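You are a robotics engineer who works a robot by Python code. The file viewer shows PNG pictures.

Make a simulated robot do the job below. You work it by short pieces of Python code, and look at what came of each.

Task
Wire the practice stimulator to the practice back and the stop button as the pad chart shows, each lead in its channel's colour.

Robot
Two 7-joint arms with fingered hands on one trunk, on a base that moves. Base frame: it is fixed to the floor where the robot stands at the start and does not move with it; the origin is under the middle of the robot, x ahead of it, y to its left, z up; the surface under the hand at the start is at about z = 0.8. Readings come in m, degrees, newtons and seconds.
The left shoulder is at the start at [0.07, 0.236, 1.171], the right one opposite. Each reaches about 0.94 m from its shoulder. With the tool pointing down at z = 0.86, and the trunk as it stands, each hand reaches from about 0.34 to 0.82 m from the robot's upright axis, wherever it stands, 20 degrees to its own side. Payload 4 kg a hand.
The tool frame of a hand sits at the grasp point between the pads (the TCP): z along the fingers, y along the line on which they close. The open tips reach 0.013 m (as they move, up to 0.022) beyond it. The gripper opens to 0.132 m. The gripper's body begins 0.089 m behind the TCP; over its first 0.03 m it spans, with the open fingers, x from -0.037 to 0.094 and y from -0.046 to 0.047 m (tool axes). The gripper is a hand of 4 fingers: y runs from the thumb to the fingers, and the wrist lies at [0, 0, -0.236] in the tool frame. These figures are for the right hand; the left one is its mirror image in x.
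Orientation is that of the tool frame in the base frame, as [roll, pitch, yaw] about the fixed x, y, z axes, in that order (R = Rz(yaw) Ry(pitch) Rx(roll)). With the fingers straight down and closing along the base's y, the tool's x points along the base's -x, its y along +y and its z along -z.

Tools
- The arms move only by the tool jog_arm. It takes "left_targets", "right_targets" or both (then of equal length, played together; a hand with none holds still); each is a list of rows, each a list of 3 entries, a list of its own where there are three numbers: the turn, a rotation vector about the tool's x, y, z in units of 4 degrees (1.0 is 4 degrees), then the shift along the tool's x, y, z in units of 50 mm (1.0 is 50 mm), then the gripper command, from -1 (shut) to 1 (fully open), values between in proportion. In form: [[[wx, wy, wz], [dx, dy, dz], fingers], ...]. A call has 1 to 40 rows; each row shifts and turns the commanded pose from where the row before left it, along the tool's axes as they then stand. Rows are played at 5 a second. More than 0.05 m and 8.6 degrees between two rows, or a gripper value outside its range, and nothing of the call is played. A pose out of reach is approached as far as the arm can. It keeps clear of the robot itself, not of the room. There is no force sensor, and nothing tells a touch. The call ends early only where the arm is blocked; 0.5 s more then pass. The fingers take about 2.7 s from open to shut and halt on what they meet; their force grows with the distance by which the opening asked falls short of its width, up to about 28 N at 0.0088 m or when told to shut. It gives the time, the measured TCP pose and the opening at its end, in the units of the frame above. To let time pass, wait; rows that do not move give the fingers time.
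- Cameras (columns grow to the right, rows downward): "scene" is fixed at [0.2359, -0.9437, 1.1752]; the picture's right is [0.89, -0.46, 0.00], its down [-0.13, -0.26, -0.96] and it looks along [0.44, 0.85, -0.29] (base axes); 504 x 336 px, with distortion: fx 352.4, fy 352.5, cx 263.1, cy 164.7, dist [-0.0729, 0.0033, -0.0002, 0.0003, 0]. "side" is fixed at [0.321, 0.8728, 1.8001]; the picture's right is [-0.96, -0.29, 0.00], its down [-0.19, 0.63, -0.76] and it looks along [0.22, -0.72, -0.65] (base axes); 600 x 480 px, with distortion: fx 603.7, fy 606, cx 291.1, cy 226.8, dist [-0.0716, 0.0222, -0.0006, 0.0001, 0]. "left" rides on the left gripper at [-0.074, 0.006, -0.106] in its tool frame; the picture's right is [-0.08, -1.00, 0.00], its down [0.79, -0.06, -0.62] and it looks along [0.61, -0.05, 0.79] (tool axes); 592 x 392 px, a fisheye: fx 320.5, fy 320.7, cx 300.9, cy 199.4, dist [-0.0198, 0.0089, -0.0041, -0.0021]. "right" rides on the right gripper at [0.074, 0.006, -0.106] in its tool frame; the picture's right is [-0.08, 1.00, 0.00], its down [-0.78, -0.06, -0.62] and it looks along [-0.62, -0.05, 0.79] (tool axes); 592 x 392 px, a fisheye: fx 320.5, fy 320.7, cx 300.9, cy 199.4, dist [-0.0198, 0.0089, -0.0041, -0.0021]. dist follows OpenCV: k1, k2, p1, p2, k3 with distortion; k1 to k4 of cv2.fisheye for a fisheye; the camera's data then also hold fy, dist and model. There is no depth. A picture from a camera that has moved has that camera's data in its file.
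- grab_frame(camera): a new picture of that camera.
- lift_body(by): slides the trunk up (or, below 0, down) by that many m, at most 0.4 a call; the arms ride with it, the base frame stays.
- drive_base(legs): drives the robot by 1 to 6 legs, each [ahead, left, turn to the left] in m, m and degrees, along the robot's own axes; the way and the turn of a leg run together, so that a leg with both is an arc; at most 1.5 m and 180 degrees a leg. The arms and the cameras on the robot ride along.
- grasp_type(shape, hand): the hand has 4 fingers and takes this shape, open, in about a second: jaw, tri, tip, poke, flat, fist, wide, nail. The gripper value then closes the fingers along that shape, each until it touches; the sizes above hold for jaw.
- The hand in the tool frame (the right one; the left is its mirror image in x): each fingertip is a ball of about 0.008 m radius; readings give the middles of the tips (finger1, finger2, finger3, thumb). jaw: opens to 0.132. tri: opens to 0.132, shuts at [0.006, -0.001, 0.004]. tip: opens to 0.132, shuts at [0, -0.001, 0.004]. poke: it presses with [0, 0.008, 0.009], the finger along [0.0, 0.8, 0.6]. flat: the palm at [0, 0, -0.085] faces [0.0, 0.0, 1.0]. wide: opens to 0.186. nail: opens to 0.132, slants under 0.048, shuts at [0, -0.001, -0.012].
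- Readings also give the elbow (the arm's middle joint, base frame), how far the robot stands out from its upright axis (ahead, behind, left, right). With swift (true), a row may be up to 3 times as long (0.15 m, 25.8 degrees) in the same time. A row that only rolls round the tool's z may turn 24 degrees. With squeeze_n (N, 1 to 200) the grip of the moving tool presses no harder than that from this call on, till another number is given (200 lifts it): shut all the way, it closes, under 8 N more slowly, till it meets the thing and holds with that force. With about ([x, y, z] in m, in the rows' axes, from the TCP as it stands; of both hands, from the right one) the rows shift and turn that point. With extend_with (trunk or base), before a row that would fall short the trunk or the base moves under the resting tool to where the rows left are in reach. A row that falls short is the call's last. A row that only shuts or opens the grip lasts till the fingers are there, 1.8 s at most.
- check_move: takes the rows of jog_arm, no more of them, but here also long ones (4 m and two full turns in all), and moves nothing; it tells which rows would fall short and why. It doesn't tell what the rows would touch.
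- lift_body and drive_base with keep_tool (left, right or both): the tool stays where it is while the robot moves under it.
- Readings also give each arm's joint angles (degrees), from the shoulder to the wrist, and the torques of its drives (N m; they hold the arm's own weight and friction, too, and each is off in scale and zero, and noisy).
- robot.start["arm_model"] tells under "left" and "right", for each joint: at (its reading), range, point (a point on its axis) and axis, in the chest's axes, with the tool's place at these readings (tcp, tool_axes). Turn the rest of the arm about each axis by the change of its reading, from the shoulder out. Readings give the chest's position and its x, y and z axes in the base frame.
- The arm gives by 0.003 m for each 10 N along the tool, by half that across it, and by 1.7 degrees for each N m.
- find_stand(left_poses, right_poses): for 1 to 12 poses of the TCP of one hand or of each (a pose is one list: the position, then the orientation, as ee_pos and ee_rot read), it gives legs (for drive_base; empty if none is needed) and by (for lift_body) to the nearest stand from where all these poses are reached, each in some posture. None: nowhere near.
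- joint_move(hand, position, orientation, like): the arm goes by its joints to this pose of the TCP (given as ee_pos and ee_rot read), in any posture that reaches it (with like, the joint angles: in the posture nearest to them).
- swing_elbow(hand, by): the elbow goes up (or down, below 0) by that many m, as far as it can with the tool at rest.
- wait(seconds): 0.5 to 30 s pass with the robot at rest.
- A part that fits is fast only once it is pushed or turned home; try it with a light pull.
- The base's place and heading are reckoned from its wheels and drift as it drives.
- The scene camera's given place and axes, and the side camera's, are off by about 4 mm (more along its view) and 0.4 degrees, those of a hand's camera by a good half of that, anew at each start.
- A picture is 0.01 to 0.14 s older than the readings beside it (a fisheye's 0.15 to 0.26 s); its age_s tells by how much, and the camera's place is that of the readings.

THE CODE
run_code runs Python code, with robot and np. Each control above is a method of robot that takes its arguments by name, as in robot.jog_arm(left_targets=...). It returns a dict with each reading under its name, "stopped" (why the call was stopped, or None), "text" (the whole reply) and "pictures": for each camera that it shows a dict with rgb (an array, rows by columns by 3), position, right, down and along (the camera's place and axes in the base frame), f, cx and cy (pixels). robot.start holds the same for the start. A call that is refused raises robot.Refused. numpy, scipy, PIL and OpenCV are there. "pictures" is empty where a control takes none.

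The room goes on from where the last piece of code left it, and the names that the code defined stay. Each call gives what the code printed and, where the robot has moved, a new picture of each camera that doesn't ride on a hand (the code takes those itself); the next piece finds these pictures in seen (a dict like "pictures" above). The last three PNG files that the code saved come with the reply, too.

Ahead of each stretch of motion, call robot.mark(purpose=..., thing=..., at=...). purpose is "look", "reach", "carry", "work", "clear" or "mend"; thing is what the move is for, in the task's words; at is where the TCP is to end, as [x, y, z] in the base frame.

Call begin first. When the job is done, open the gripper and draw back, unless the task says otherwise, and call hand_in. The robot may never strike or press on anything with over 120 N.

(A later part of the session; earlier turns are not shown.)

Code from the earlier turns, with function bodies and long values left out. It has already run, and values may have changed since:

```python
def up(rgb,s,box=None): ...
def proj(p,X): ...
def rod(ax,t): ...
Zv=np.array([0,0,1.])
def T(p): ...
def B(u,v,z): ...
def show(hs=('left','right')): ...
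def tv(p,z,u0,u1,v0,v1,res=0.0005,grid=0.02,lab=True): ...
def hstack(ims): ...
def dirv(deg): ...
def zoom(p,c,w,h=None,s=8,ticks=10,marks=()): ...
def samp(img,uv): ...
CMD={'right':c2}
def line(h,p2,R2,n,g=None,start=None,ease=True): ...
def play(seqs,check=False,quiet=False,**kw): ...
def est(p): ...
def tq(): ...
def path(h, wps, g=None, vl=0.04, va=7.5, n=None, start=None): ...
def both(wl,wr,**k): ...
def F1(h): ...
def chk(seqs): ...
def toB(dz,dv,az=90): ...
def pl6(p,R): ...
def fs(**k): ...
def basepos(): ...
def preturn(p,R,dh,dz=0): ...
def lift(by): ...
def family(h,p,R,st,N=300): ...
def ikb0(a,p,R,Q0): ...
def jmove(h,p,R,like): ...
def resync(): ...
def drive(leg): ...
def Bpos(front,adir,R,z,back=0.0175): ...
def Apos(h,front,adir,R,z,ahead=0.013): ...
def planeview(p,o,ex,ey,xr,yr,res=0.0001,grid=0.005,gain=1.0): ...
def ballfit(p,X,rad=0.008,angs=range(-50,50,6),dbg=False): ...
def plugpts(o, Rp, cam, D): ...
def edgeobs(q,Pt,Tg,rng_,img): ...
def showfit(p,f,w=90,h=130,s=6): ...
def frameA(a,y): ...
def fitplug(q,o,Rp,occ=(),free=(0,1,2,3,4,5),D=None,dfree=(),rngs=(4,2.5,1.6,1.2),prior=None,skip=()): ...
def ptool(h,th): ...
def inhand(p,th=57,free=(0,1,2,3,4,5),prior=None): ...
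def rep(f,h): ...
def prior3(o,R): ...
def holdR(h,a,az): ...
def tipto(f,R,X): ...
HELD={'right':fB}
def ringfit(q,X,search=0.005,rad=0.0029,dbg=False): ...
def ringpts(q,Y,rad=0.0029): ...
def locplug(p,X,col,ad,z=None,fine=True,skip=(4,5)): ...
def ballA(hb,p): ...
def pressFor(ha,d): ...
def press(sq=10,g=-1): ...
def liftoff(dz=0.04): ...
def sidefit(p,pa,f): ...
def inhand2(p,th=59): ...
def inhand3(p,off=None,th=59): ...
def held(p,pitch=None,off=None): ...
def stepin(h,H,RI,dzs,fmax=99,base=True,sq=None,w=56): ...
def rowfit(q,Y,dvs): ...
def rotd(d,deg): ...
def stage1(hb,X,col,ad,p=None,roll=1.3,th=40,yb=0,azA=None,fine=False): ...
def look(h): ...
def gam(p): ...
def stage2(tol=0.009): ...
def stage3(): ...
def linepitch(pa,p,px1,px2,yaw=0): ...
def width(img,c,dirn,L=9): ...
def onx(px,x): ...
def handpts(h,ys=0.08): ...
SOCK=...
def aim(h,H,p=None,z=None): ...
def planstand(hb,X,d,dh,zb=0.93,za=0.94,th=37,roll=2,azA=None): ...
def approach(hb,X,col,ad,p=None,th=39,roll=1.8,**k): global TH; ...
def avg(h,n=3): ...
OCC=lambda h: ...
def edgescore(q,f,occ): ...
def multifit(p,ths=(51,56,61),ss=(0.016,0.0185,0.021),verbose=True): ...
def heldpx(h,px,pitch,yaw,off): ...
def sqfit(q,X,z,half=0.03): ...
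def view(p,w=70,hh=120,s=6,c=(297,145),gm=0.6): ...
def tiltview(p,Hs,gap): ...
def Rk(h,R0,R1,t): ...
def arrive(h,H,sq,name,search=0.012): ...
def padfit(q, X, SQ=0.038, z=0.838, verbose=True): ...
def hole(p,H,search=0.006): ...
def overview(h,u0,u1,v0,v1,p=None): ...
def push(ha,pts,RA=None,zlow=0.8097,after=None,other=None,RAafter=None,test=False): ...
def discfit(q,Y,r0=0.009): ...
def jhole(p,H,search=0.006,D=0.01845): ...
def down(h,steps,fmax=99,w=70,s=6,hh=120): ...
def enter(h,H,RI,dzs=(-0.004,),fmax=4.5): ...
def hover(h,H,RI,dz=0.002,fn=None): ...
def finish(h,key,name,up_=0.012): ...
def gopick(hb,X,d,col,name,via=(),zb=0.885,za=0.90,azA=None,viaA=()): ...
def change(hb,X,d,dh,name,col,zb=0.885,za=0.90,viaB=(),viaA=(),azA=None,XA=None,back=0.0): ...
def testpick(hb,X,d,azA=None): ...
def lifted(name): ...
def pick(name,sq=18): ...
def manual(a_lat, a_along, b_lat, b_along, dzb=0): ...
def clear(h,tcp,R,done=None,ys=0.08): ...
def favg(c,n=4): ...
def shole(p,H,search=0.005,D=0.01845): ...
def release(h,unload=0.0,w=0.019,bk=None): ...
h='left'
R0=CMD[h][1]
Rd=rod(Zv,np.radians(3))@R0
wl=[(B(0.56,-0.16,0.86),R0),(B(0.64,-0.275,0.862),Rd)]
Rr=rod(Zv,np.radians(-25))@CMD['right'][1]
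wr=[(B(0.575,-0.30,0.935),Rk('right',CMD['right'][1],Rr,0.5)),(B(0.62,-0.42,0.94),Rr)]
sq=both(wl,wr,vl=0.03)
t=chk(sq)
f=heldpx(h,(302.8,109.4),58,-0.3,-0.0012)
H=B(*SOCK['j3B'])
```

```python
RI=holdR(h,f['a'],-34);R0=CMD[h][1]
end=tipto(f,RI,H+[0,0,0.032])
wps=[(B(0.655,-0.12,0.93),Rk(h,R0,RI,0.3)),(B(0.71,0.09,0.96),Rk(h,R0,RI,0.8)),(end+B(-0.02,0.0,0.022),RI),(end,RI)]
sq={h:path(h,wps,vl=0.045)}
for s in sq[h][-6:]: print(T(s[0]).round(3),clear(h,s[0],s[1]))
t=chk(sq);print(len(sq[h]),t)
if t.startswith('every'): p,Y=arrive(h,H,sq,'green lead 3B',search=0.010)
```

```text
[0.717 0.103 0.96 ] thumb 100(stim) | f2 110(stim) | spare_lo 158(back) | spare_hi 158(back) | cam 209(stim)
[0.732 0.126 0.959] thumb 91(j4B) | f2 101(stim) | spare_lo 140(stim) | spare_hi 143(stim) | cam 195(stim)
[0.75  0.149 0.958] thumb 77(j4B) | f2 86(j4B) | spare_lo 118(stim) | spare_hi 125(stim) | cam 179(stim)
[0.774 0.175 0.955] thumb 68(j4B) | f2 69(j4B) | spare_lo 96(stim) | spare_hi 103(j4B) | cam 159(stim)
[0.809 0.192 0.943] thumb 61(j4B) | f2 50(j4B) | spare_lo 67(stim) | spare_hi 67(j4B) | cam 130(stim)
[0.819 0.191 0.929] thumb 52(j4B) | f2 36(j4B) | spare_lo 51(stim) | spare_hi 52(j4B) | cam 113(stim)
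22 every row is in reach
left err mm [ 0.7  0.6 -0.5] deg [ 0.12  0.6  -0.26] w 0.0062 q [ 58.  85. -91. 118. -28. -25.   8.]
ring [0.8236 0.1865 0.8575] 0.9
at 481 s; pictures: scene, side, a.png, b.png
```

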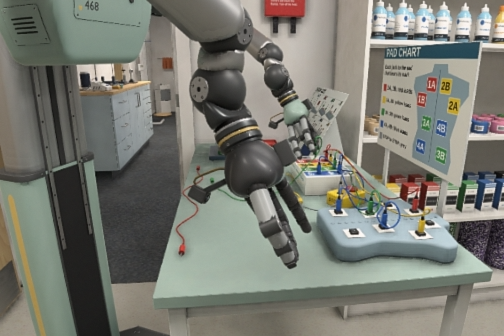

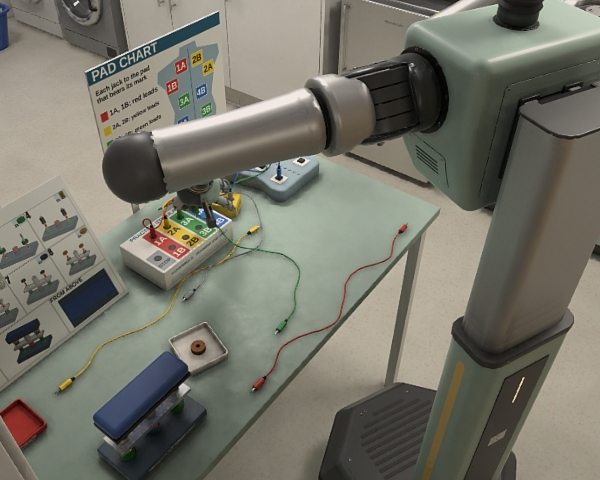

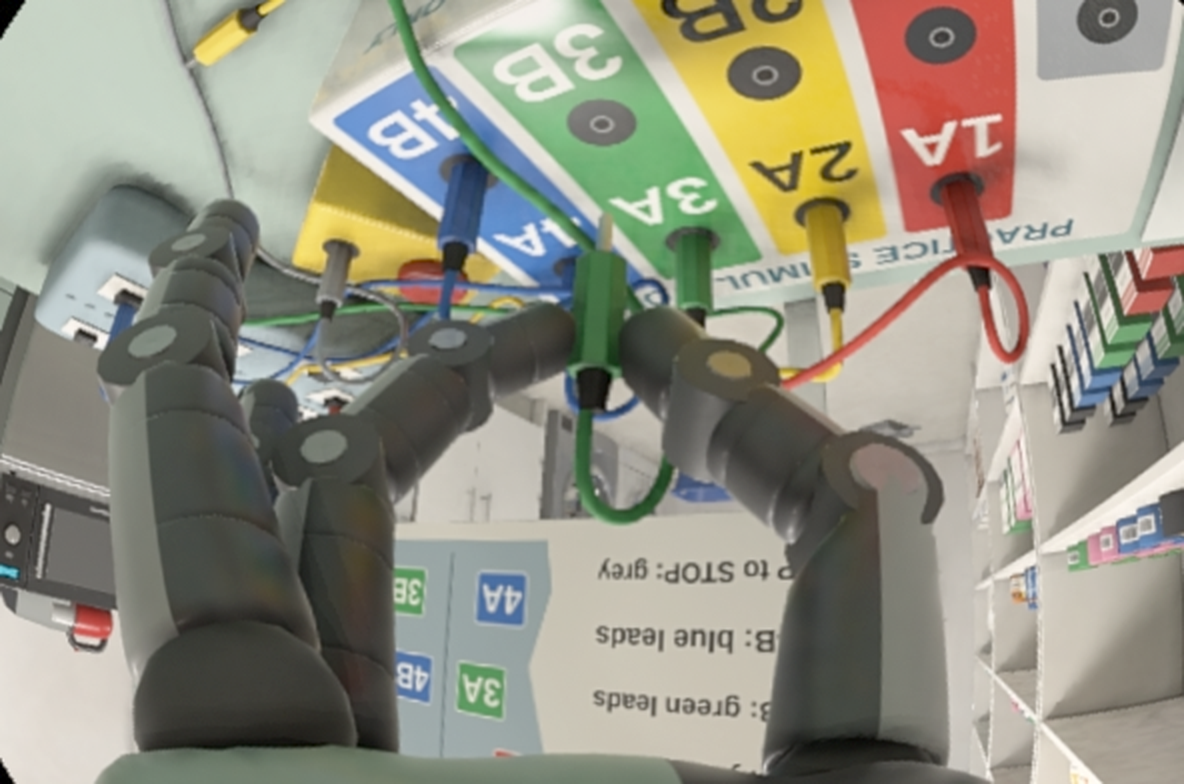

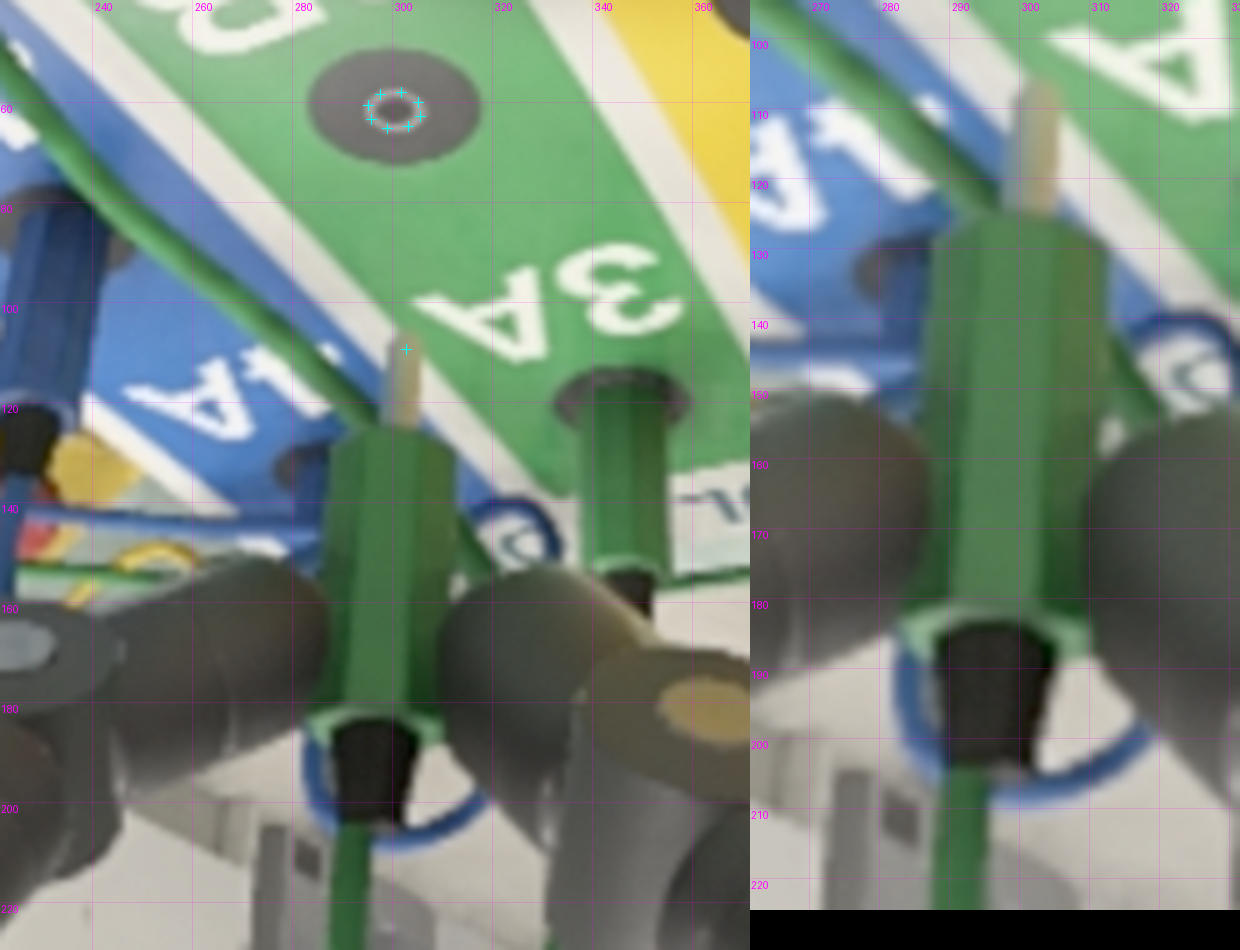

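```python
sc=favg('scene');sd=favg('side')
tip=CMD[h][0]+CMD[h][1]@f['tipc']
a=proj(sc,tip);b=proj(sd,tip)
hstack([zoom(gam(sc),a,60,60,10,10,marks=[a]),zoom(gam(sd),b+[5,10],70,70,9,10,marks=[b])]).save('a.png')
p=avg(h,6);g=p['rgb'].astype(float);gs=np.repeat((g[...,1]-g[...,2]*0.7-g[...,0]*0.3)[...,None],3,2)
def wid(img,c,dn,L=7):
    dn=np.array(dn,float);dn/=np.linalg.norm(dn);n=np.array([-dn[1],dn[0]]);t=np.arange(-L,L,0.1)
    pr=np.mean([samp(img,np.array(c,float)+dn*k+t[:,None]*n) for k in(-1.5,-0.75,0,0.75,1.5)],0);return t,pr
import matplotlib;matplotlib.use('Agg')
```

```text
Traceback (most recent call last):
  File "code209", line 10, in <module>
    import matplotlib;matplotlib.use('Agg')
    ^^^^^^^^^^^^^^^^^
ModuleNotFoundError: No module named 'matplotlib'
at 481 s; pictures: a.png
```

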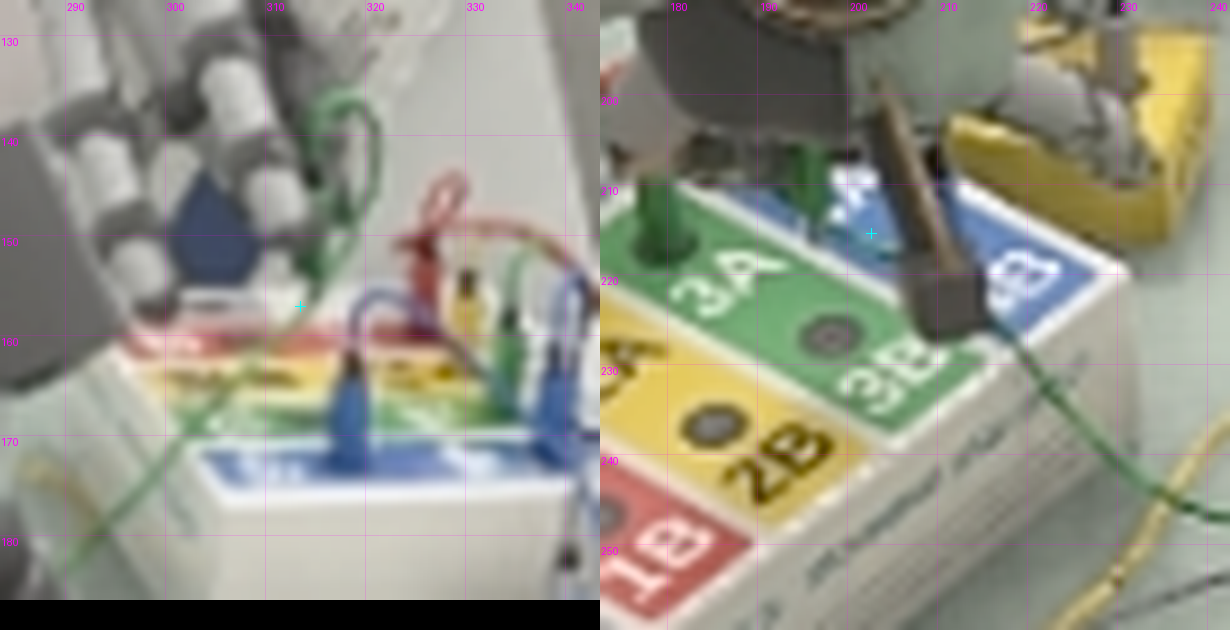

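```python
p=avg(h,6)
zoom(gam(p),(285,125),90,80,12,5).save('b.png')
for c,dn in(((290,118.5),(0.75,0.66)),((278,108),(0.78,0.62)),((262,95),(0.78,0.62)),((230,66),(0.65,0.76)),((210,32),(0.4,0.9)),((291,222),(0,1)),((302,116),(0,1))):
    print(c,width(p['rgb'].astype(float),np.array(c,float),np.array(dn),L=6))
```

```text
(290, 118.5) (np.float64(6.5), np.float64(-0.3))
(278, 108) (np.float64(7.2), np.float64(-0.6))
(262, 95) (np.float64(5.2), np.float64(-1.7))
(230, 66) (np.float64(7.0), np.float64(-2.5))
(210, 32) (np.float64(6.8), np.float64(1.0))
(291, 222) (np.float64(8.0), np.float64(-0.5))
(302, 116) (np.float64(7.9), np.float64(0.4))
at 481 s; pictures: b.png
```

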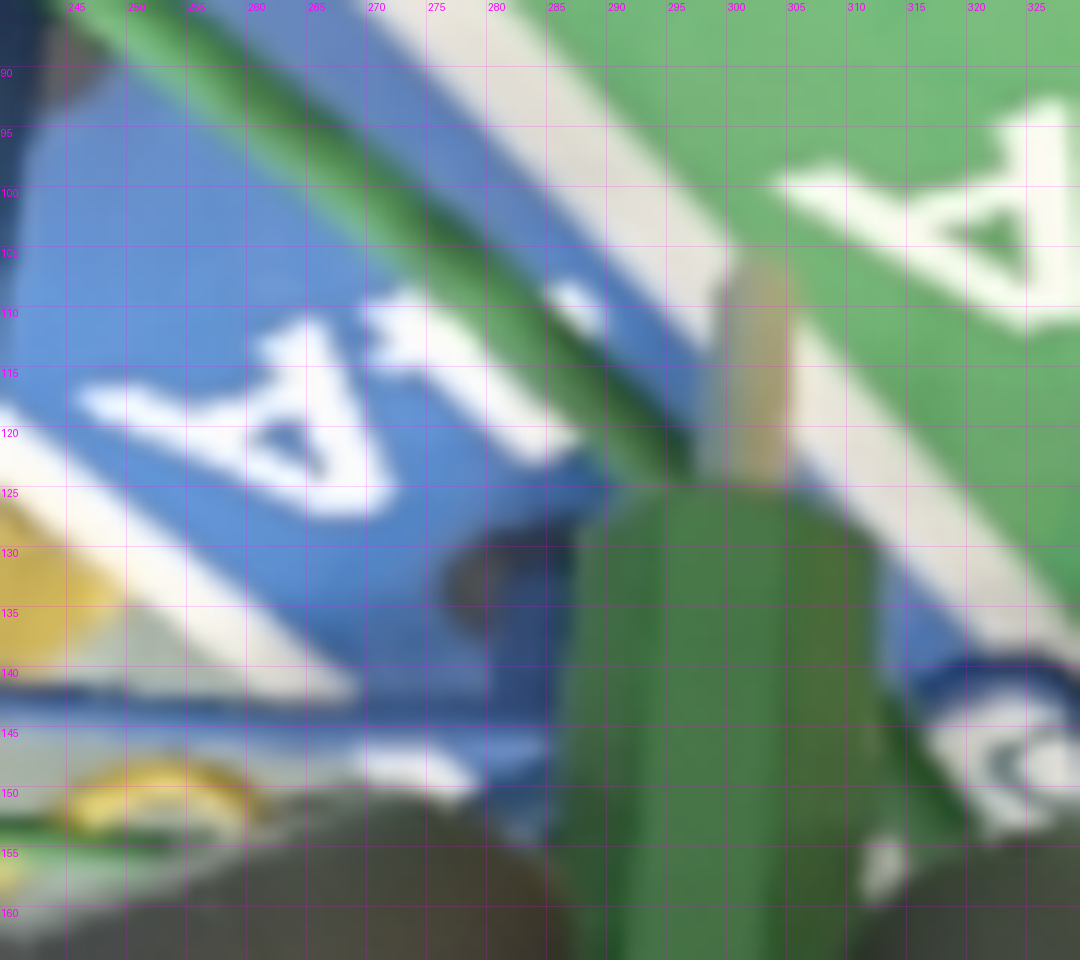

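```python
H=jhole(p,Y);RI=holdR(h,f['a'],-50)
tg=tipto(f,RI,H+[0,0,0.004]);sq=line(h,tg,RI,4);t=chk({h:sq+line(h,tg-[0,0,0.025],RI,2,start=sq[-1])});print(t)
if t.startswith('every'):
    robot.mark(purpose='work',thing='green lead into jack 3B',at=tipto(f,RI,H-[0,0,0.014]).round(3).tolist())
    H2,im=hover(h,H,RI,0.004,jhole);im.save('a.png');p=look(h);up(gam(p)['rgb'],2).save('b.png');show(('left',))
```

```text
ring [0.8236 0.1865 0.8575] 0.9 k [0.997 0.991 0.991] -> [0.8229 0.187  0.8584]
every row is in reach
 ring [0.8228 0.1885 0.8584] 0.81 k [1.017 1.004] -> [0.8236 0.1876 0.8574]
 tip [0.8229 0.187  0.8624] hole-tip mm [ 0.7  0.6 -5. ] err [ 0.5  1.6 -0.6]
left uvz [0.8204 0.1907 0.9013] rot [-179.8, -32.4, -70.5] w 0.0062 q [56.2, 83.6, -91.8, 110.5, -24.0, -12.0, -9.9]
t 482.3 base [0.2055, -0.0308, -46.3] chest [0.207  0.0457 1.3611]
at 482 s; pictures: scene, side, a.png, b.png
```

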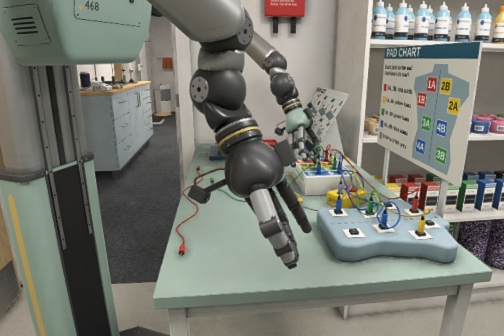

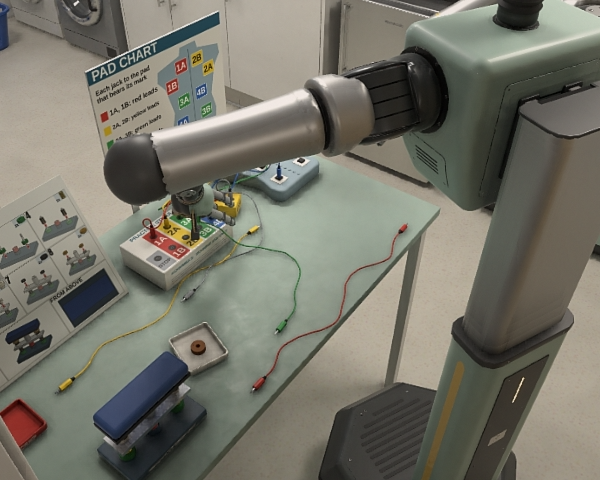

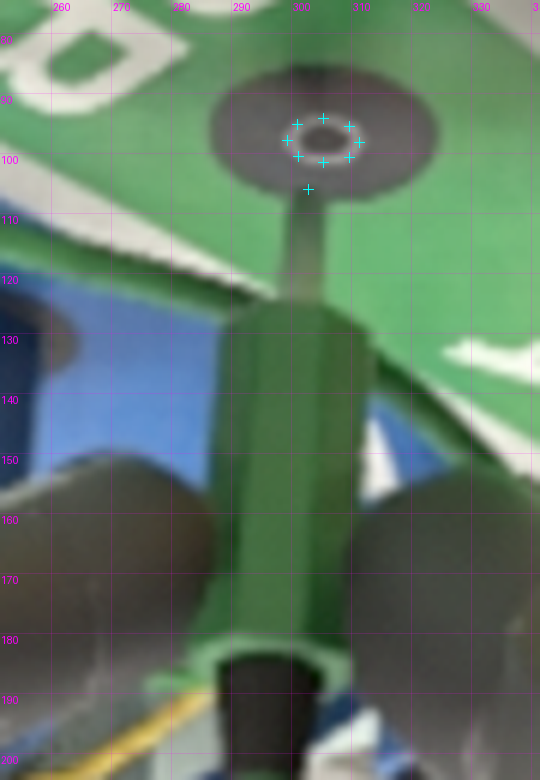

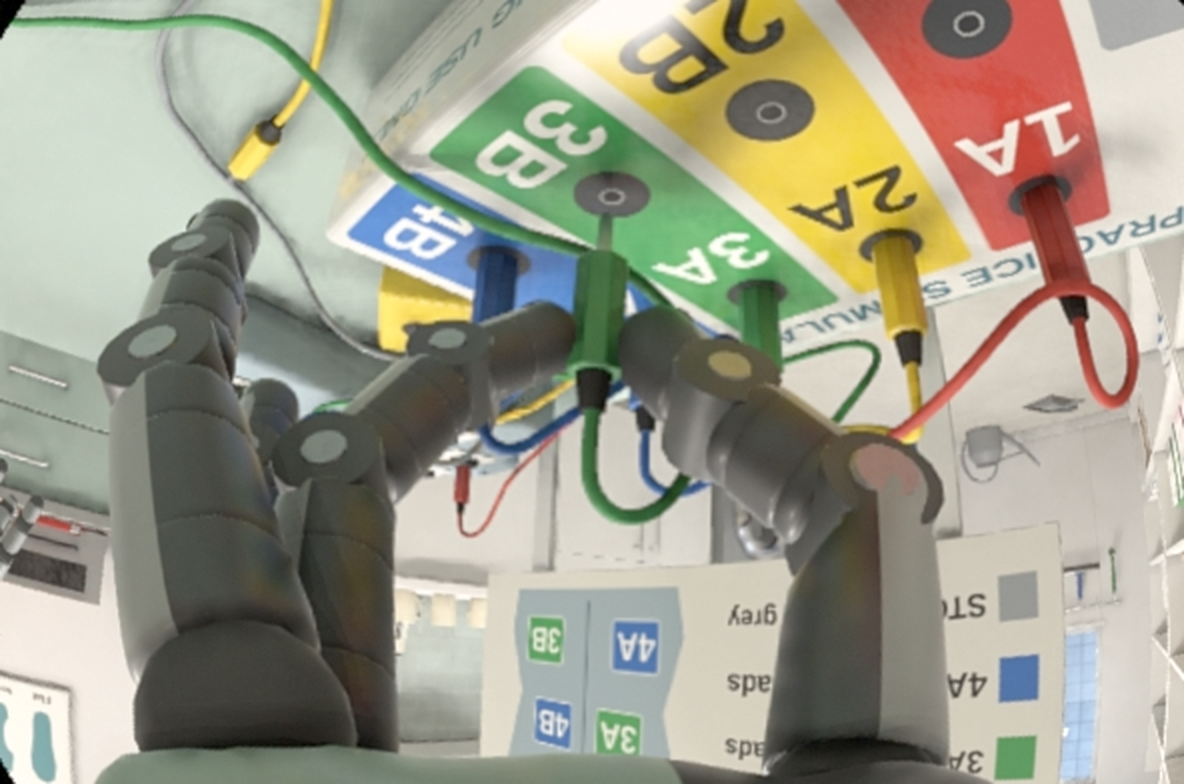

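```python
H=H2
tg=tipto(f,RI,H+[0,0,0.004])+dirv(120)*0.03;print(clear(h,tg,RI))
robot.mark(purpose='mend',thing='green lead 3B',at=tg.round(3).tolist())
sq=line(h,tg,RI,3);r=play({h:sq+sq[-1:]});p=look(h)
hstack([up(gam(p)['rgb'],1.5),zoom(gam(p),(297,140),90,100,6,10)]).save('a.png')
```

```text
thumb 30(stim) | f2 31(stim) | spare_lo 43(stim) | spare_hi 48(stim) | cam 84(stim)
left err mm [ 0.5  1.  -0.4] deg [ 0.56  0.3  -0.01] w 0.0062 q [ 54.  88. -93. 112. -21. -10. -12.]
at 483 s; pictures: scene, side, a.png
```

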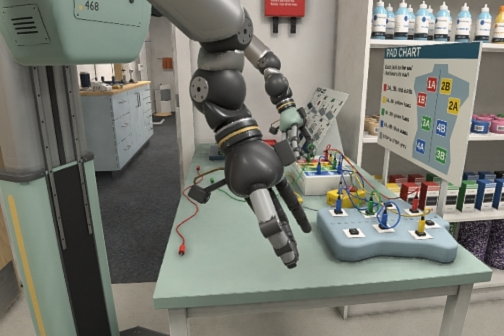

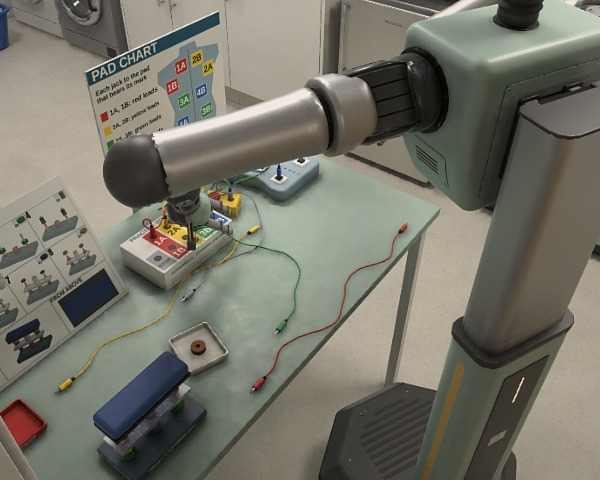

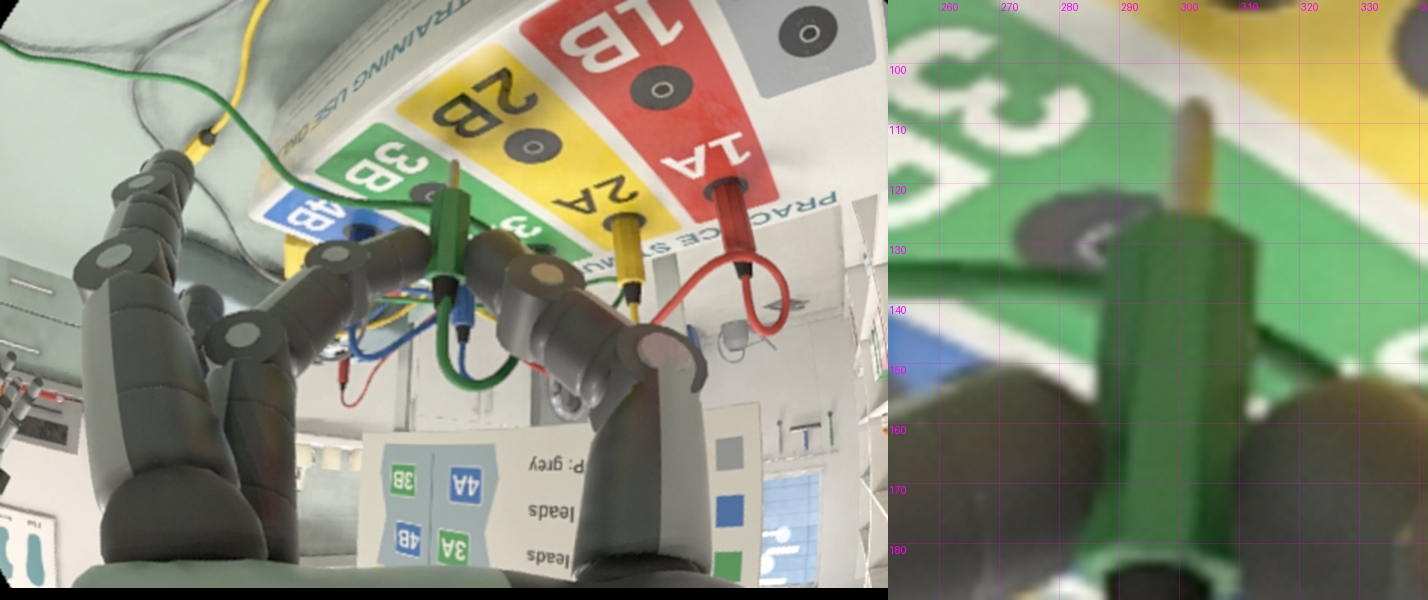

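```python
RI=holdR(h,f['a'],-62);print(clear(h,tipto(f,RI,H-[0,0,0.014]),RI))
tg=tipto(f,RI,H+[0,0,0.003]);sq=line(h,tg,RI,4);t=chk({h:sq+line(h,tg-[0,0,0.025],RI,2,start=sq[-1])});print(t)
if t.startswith('every'):
    robot.mark(purpose='work',thing='green lead into jack 3B',at=tipto(f,RI,H-[0,0,0.014]).round(3).tolist())
    H2,im=hover(h,H,RI,0.003,jhole);im.save('a.png');p=avg(h,4);up(gam(p)['rgb'],2).save('b.png');show(('left',))
    sc=favg('scene');a=proj(sc,CMD[h][0]);zoom(gam(sc),a+[0,8],60,60,10,10).save('c.png')
```

```text
thumb 12(stim) | f2 13(stim) | spare_lo 26(stim) | spare_hi 30(stim) | cam 55(stim)
every row is in reach
 ring [0.8244 0.1855 0.8574] 0.66 k [0.992] -> [0.8239 0.1863 0.8581]
 tip [0.8236 0.1876 0.8604] hole-tip mm [ 0.3 -1.2 -2.2] err [ 0.3  2.1 -0.5]
left uvz [0.8214 0.1923 0.8994] rot [179.9, -32.4, -82.3] w 0.0062 q [56.5, 82.8, -90.6, 105.1, -27.1, -1.2, -21.2]
t 484.6 base [0.2055, -0.0308, -46.3] chest [0.2071 0.0458 1.3611]
at 485 s; pictures: scene, side, a.png, b.png, c.png
```

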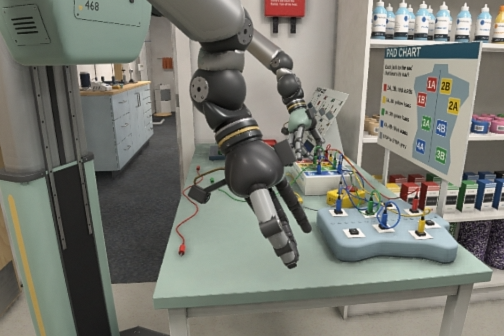

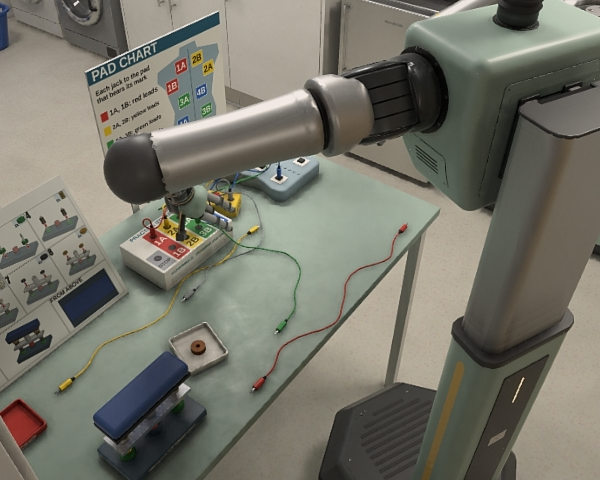

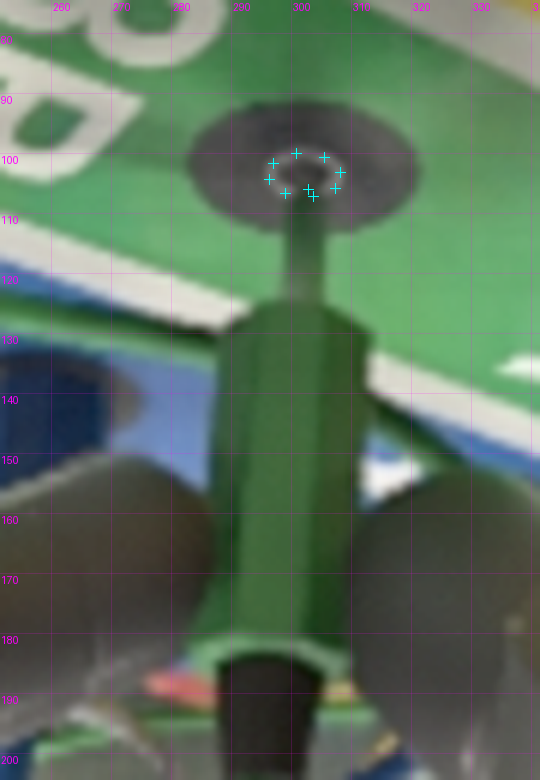

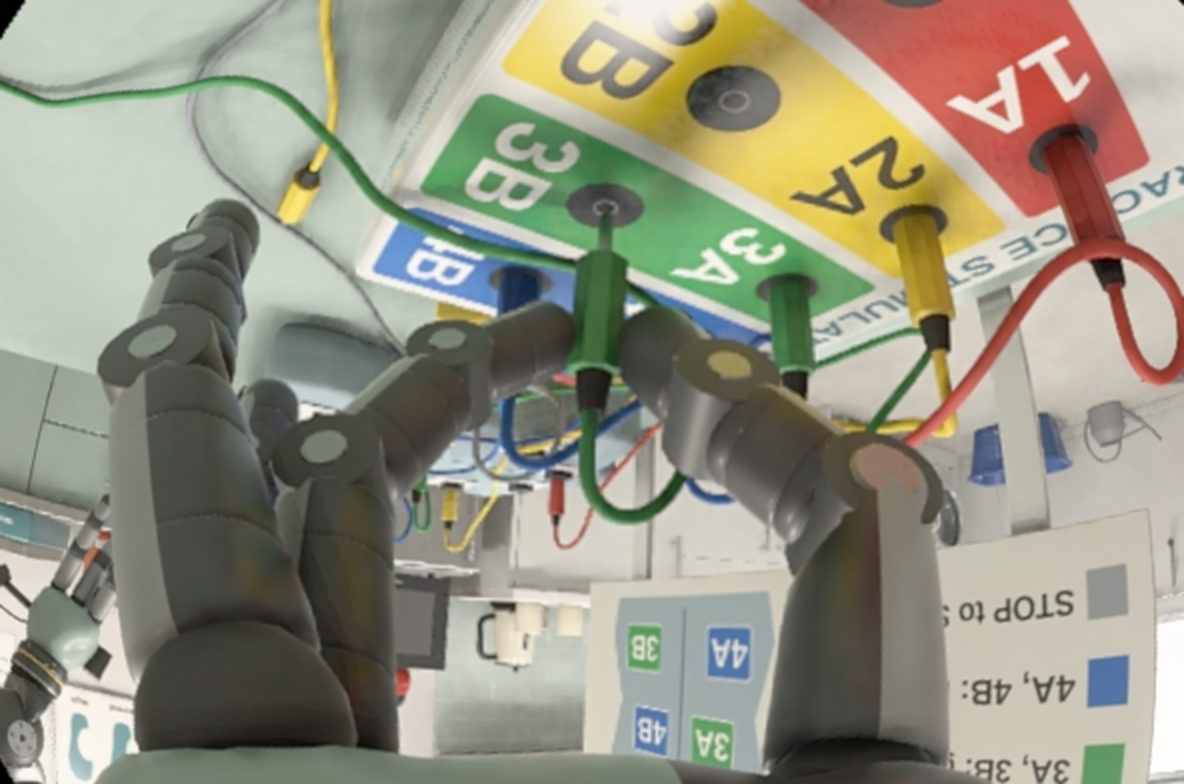

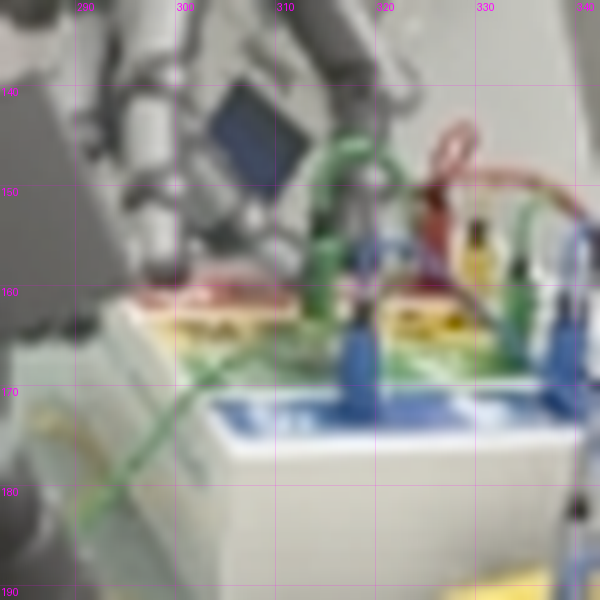

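```python
H=H2
ims,F=enter(h,H,RI,(-0.005,))
if F[2]<4.5:
    i2,F=down(h,[0.011],fmax=14);ims+=i2
hstack(ims).save('a.png')
```

```text
-0.005 [-2.4  2.1  5.8] [0.2 2.5 1. ] 0.0061
at 486 s; pictures: scene, side, a.png
```

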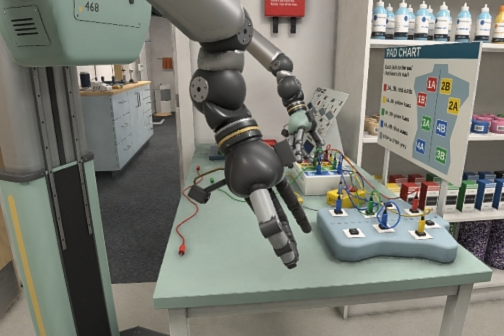

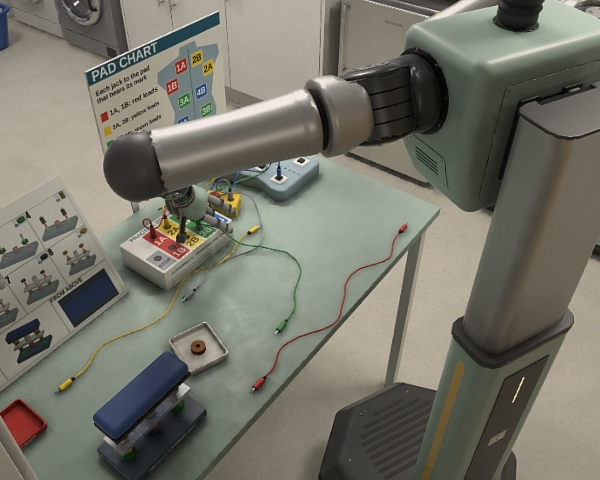

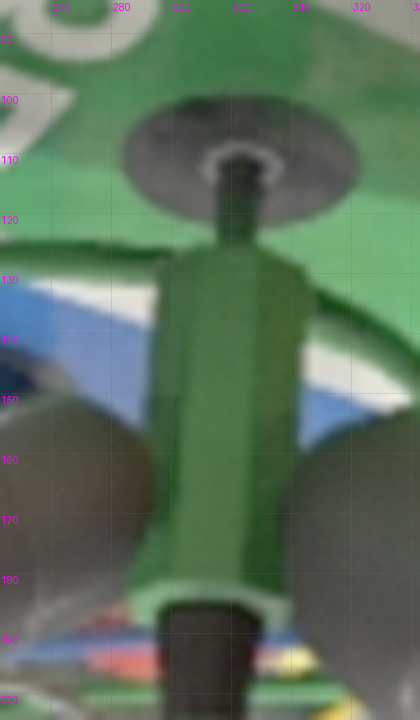

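```python
p=avg(h,5);hstack([up(gam(p)['rgb'],1.5),zoom(gam(p),(290,125),110,80,7,10)]).save('a.png')
sc=favg('scene',6);a=proj(sc,CMD[h][0]);zoom(gam(sc),a+[0,8],50,50,14,10).save('c.png')
for c,dn in(((280,128),(1,0.12)),((268,127),(1,0.03)),((255,126),(1,0.0)),((320,137),(0.85,0.5)),((295,222),(0,1))):
    print(c,width(p['rgb'].astype(float),np.array(c,float),np.array(dn),L=6))
q=est(p);print('dist',np.linalg.norm(H-q['position']))
```

```text
(280, 128) (np.float64(7.6), np.float64(0.5))
(268, 127) (np.float64(6.8), np.float64(0.9))
(255, 126) (np.float64(4.9), np.float64(0.0))
(320, 137) (np.float64(7.7), np.float64(2.0))
(295, 222) (np.float64(8.4), np.float64(1.7))
dist 0.14966619691292737
at 486 s; pictures: a.png, c.png
```

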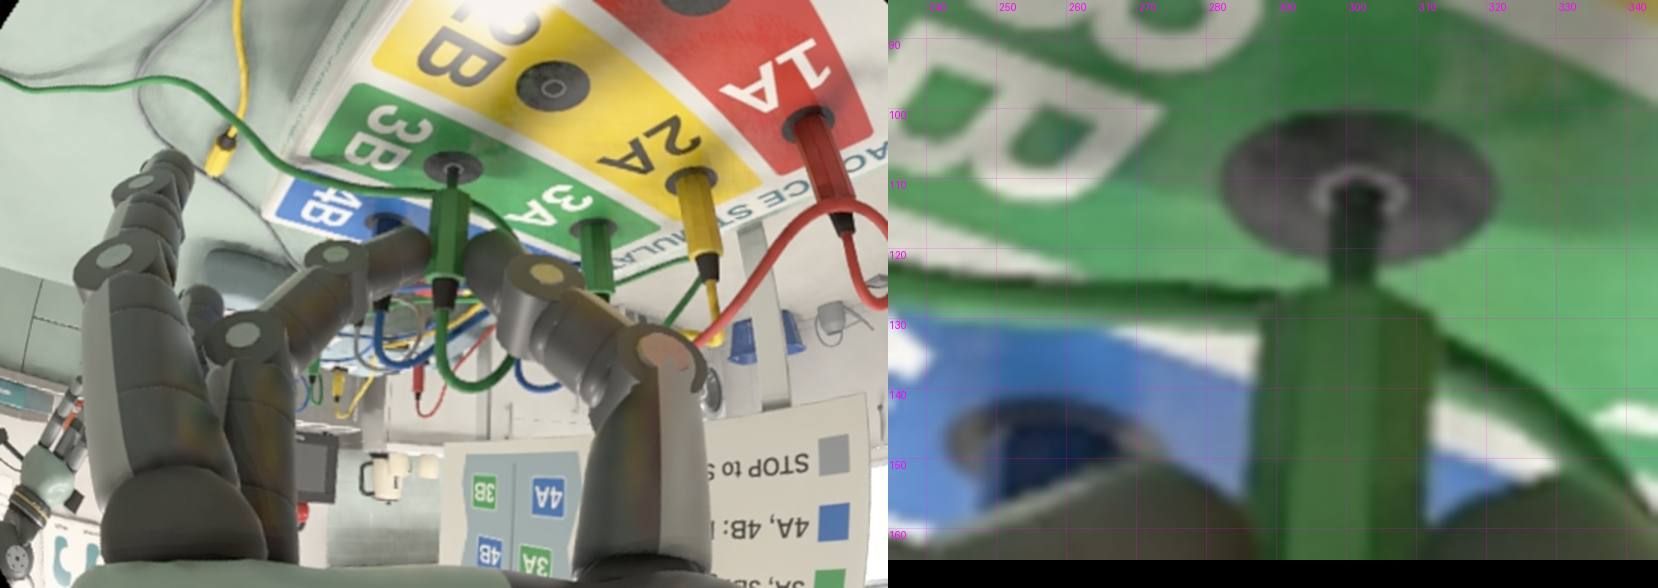

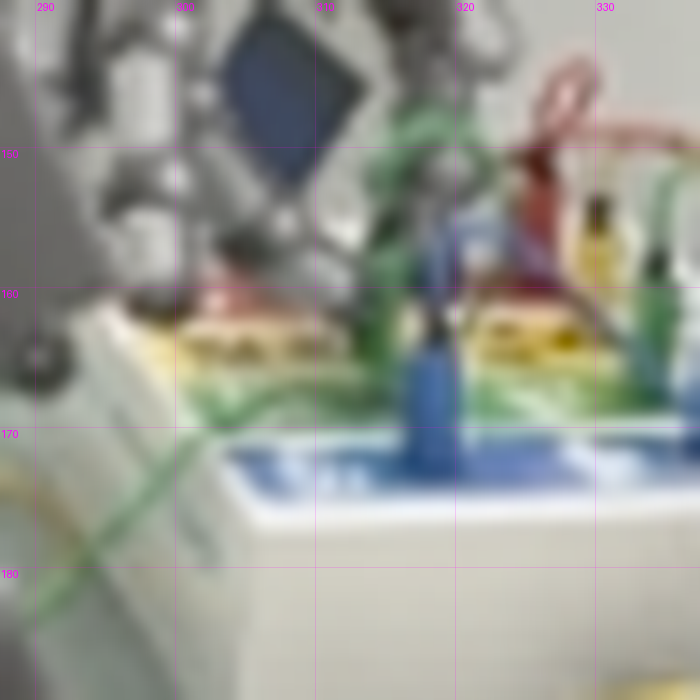

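```python
ims,F=down(h,[0.007-0*Zv[0],0.005],fmax=13,w=90);hstack(ims).save('a.png')
```

```text
0.007 [-2.2  1.8  8. ] [-0.7  2.1  2.9] 0.0064
0.005 [-2.2  3.7 15.7] [1.8 0.8 5.8] 0.0068
at 488 s; pictures: scene, side, a.png
```

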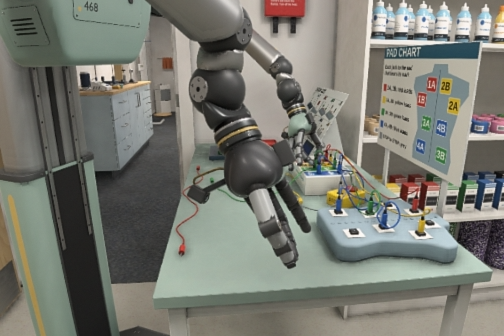

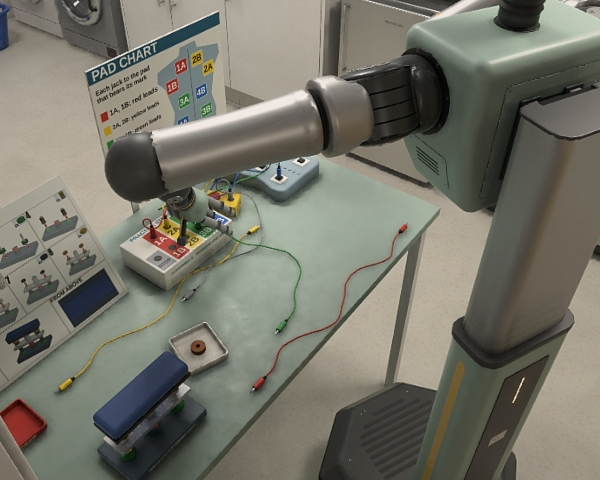

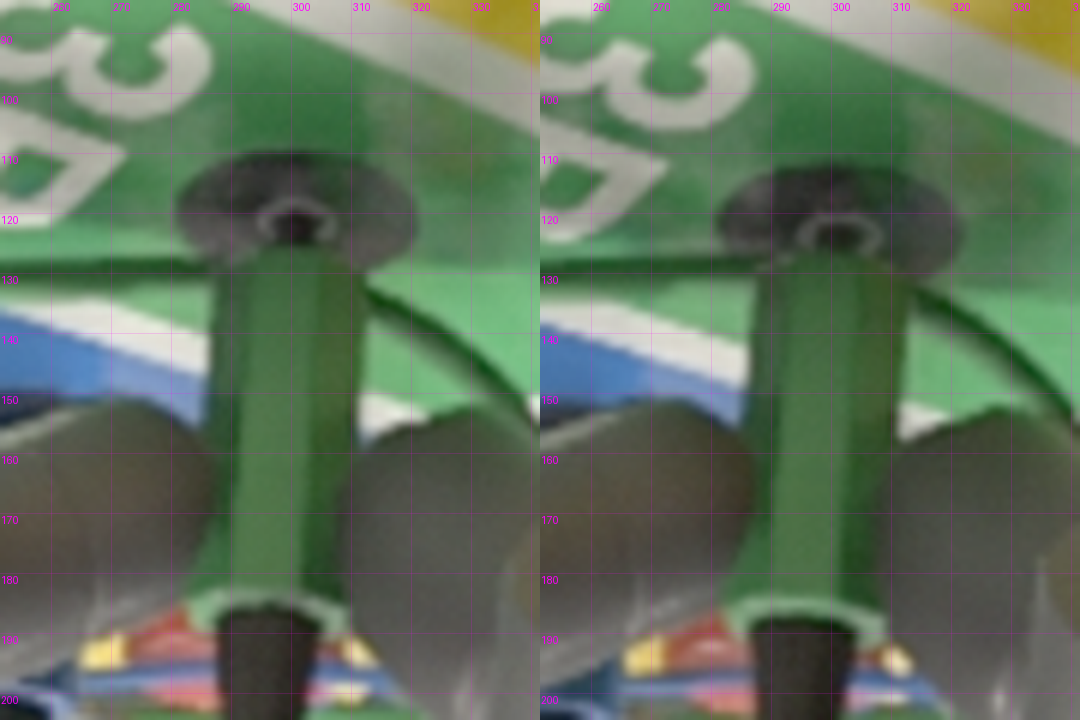

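```python
R1=CMD[h][1];RI=holdR(h,f['a'],0)
top=tipto(f,RI,H+[0,0,0.10])
s=line(h,tipto(f,R1,H+[0,0,0.008]),R1,3,ease=False)
s+=path(h,[(tipto(f,R1,H+[0,0,0.06]),Rk(h,R1,RI,0.2)),(top,RI)],vl=0.03,start=s[-1])
t=chk({h:s});print(len(s),t)
if t.startswith('every'):
    robot.mark(purpose='mend',thing='green lead 3B',at=top.round(3).tolist())
    r=play({h:s+s[-1:]});p=avg(h);hstack([up(gam(p)['rgb'],1.5),view(p,90,130,5,(297,150))]).save('a.png')
    sc=favg('scene',4);a=proj(sc,CMD[h][0]);zoom(gam(sc),a+[0,20],80,80,9,10).save('c.png')
```

```text
14 every row is in reach
left err mm [-2.3  1.   0. ] deg [-0.19  0.8  -0.09] w 0.0061 q [ 71.  74. -86. 126. -71. -44.  71.]
at 491 s; pictures: scene, side, a.png, c.png
```

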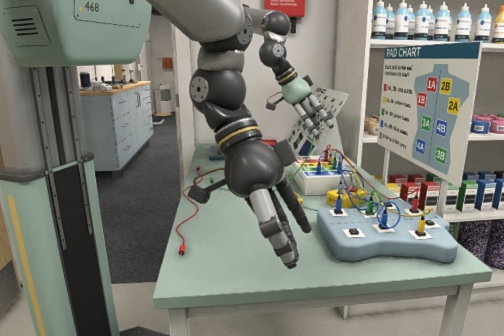

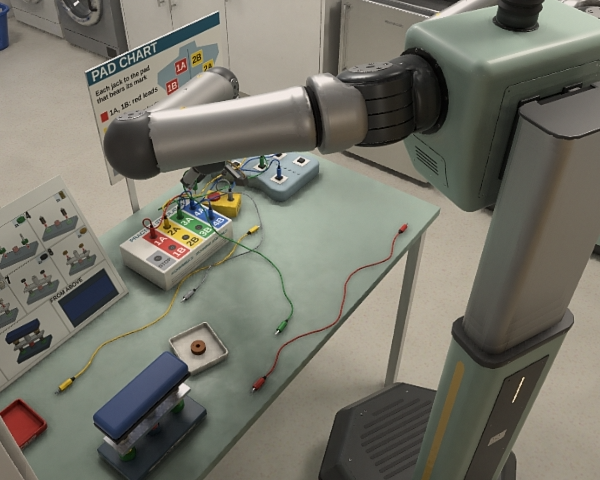

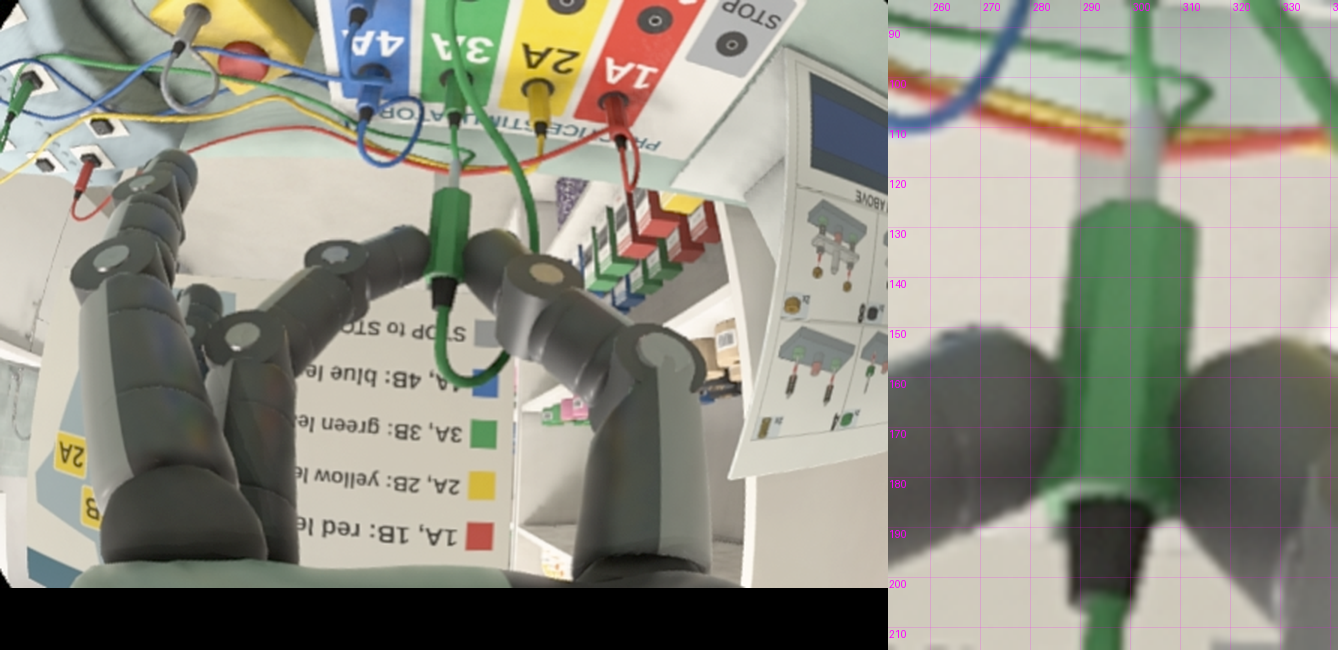

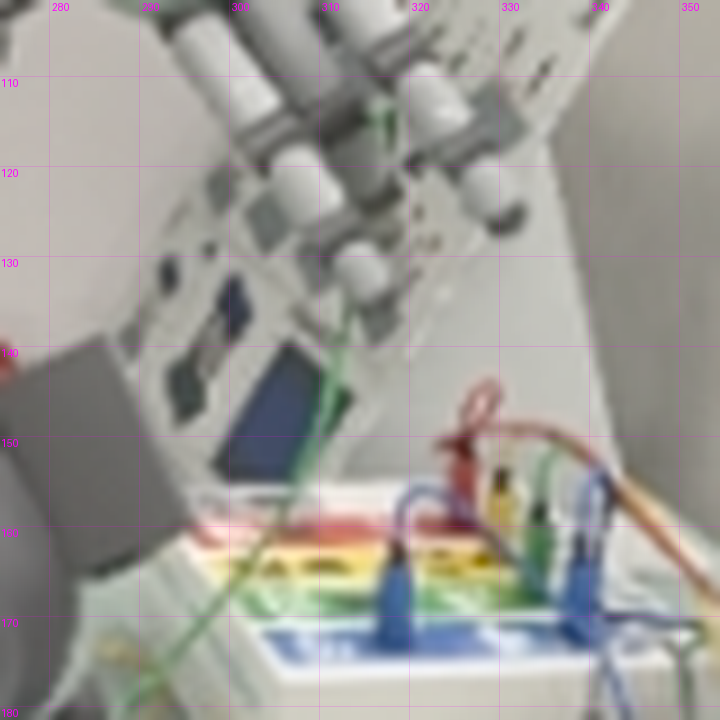

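```python
RI=holdR(h,f['a'],-8);print(clear(h,tipto(f,RI,H-[0,0,0.014]),RI))
end=tipto(f,RI,H+[0,0,0.02]);s=path(h,[(end,RI)],vl=0.03)
robot.mark(purpose='work',thing='green lead into jack 3B',at=tipto(f,RI,H-[0,0,0.014]).round(3).tolist())
r=play({h:s+s[-1:]});p=avg(h);hstack([up(gam(p)['rgb'],1.5),zoom(gam(p),(305,115),110,130,5,10)]).save('a.png')
H3=jhole(p,H)
```

```text
thumb 13(stim) | f2 4(j4B) | spare_lo 4(stim) | spare_hi 27(j4B) | cam 84(stim)
left err mm [-0.5  2.4  0.1] deg [-0.19  0.5   0.08] w 0.0069 q [ 61.  76. -93. 119. -40. -46.  42.]
 ring [0.8234 0.1884 0.8581] 0.65 k [1.101 1.004 1.002] -> [0.8278 0.1881 0.8541]
at 493 s; pictures: scene, side, a.png
```

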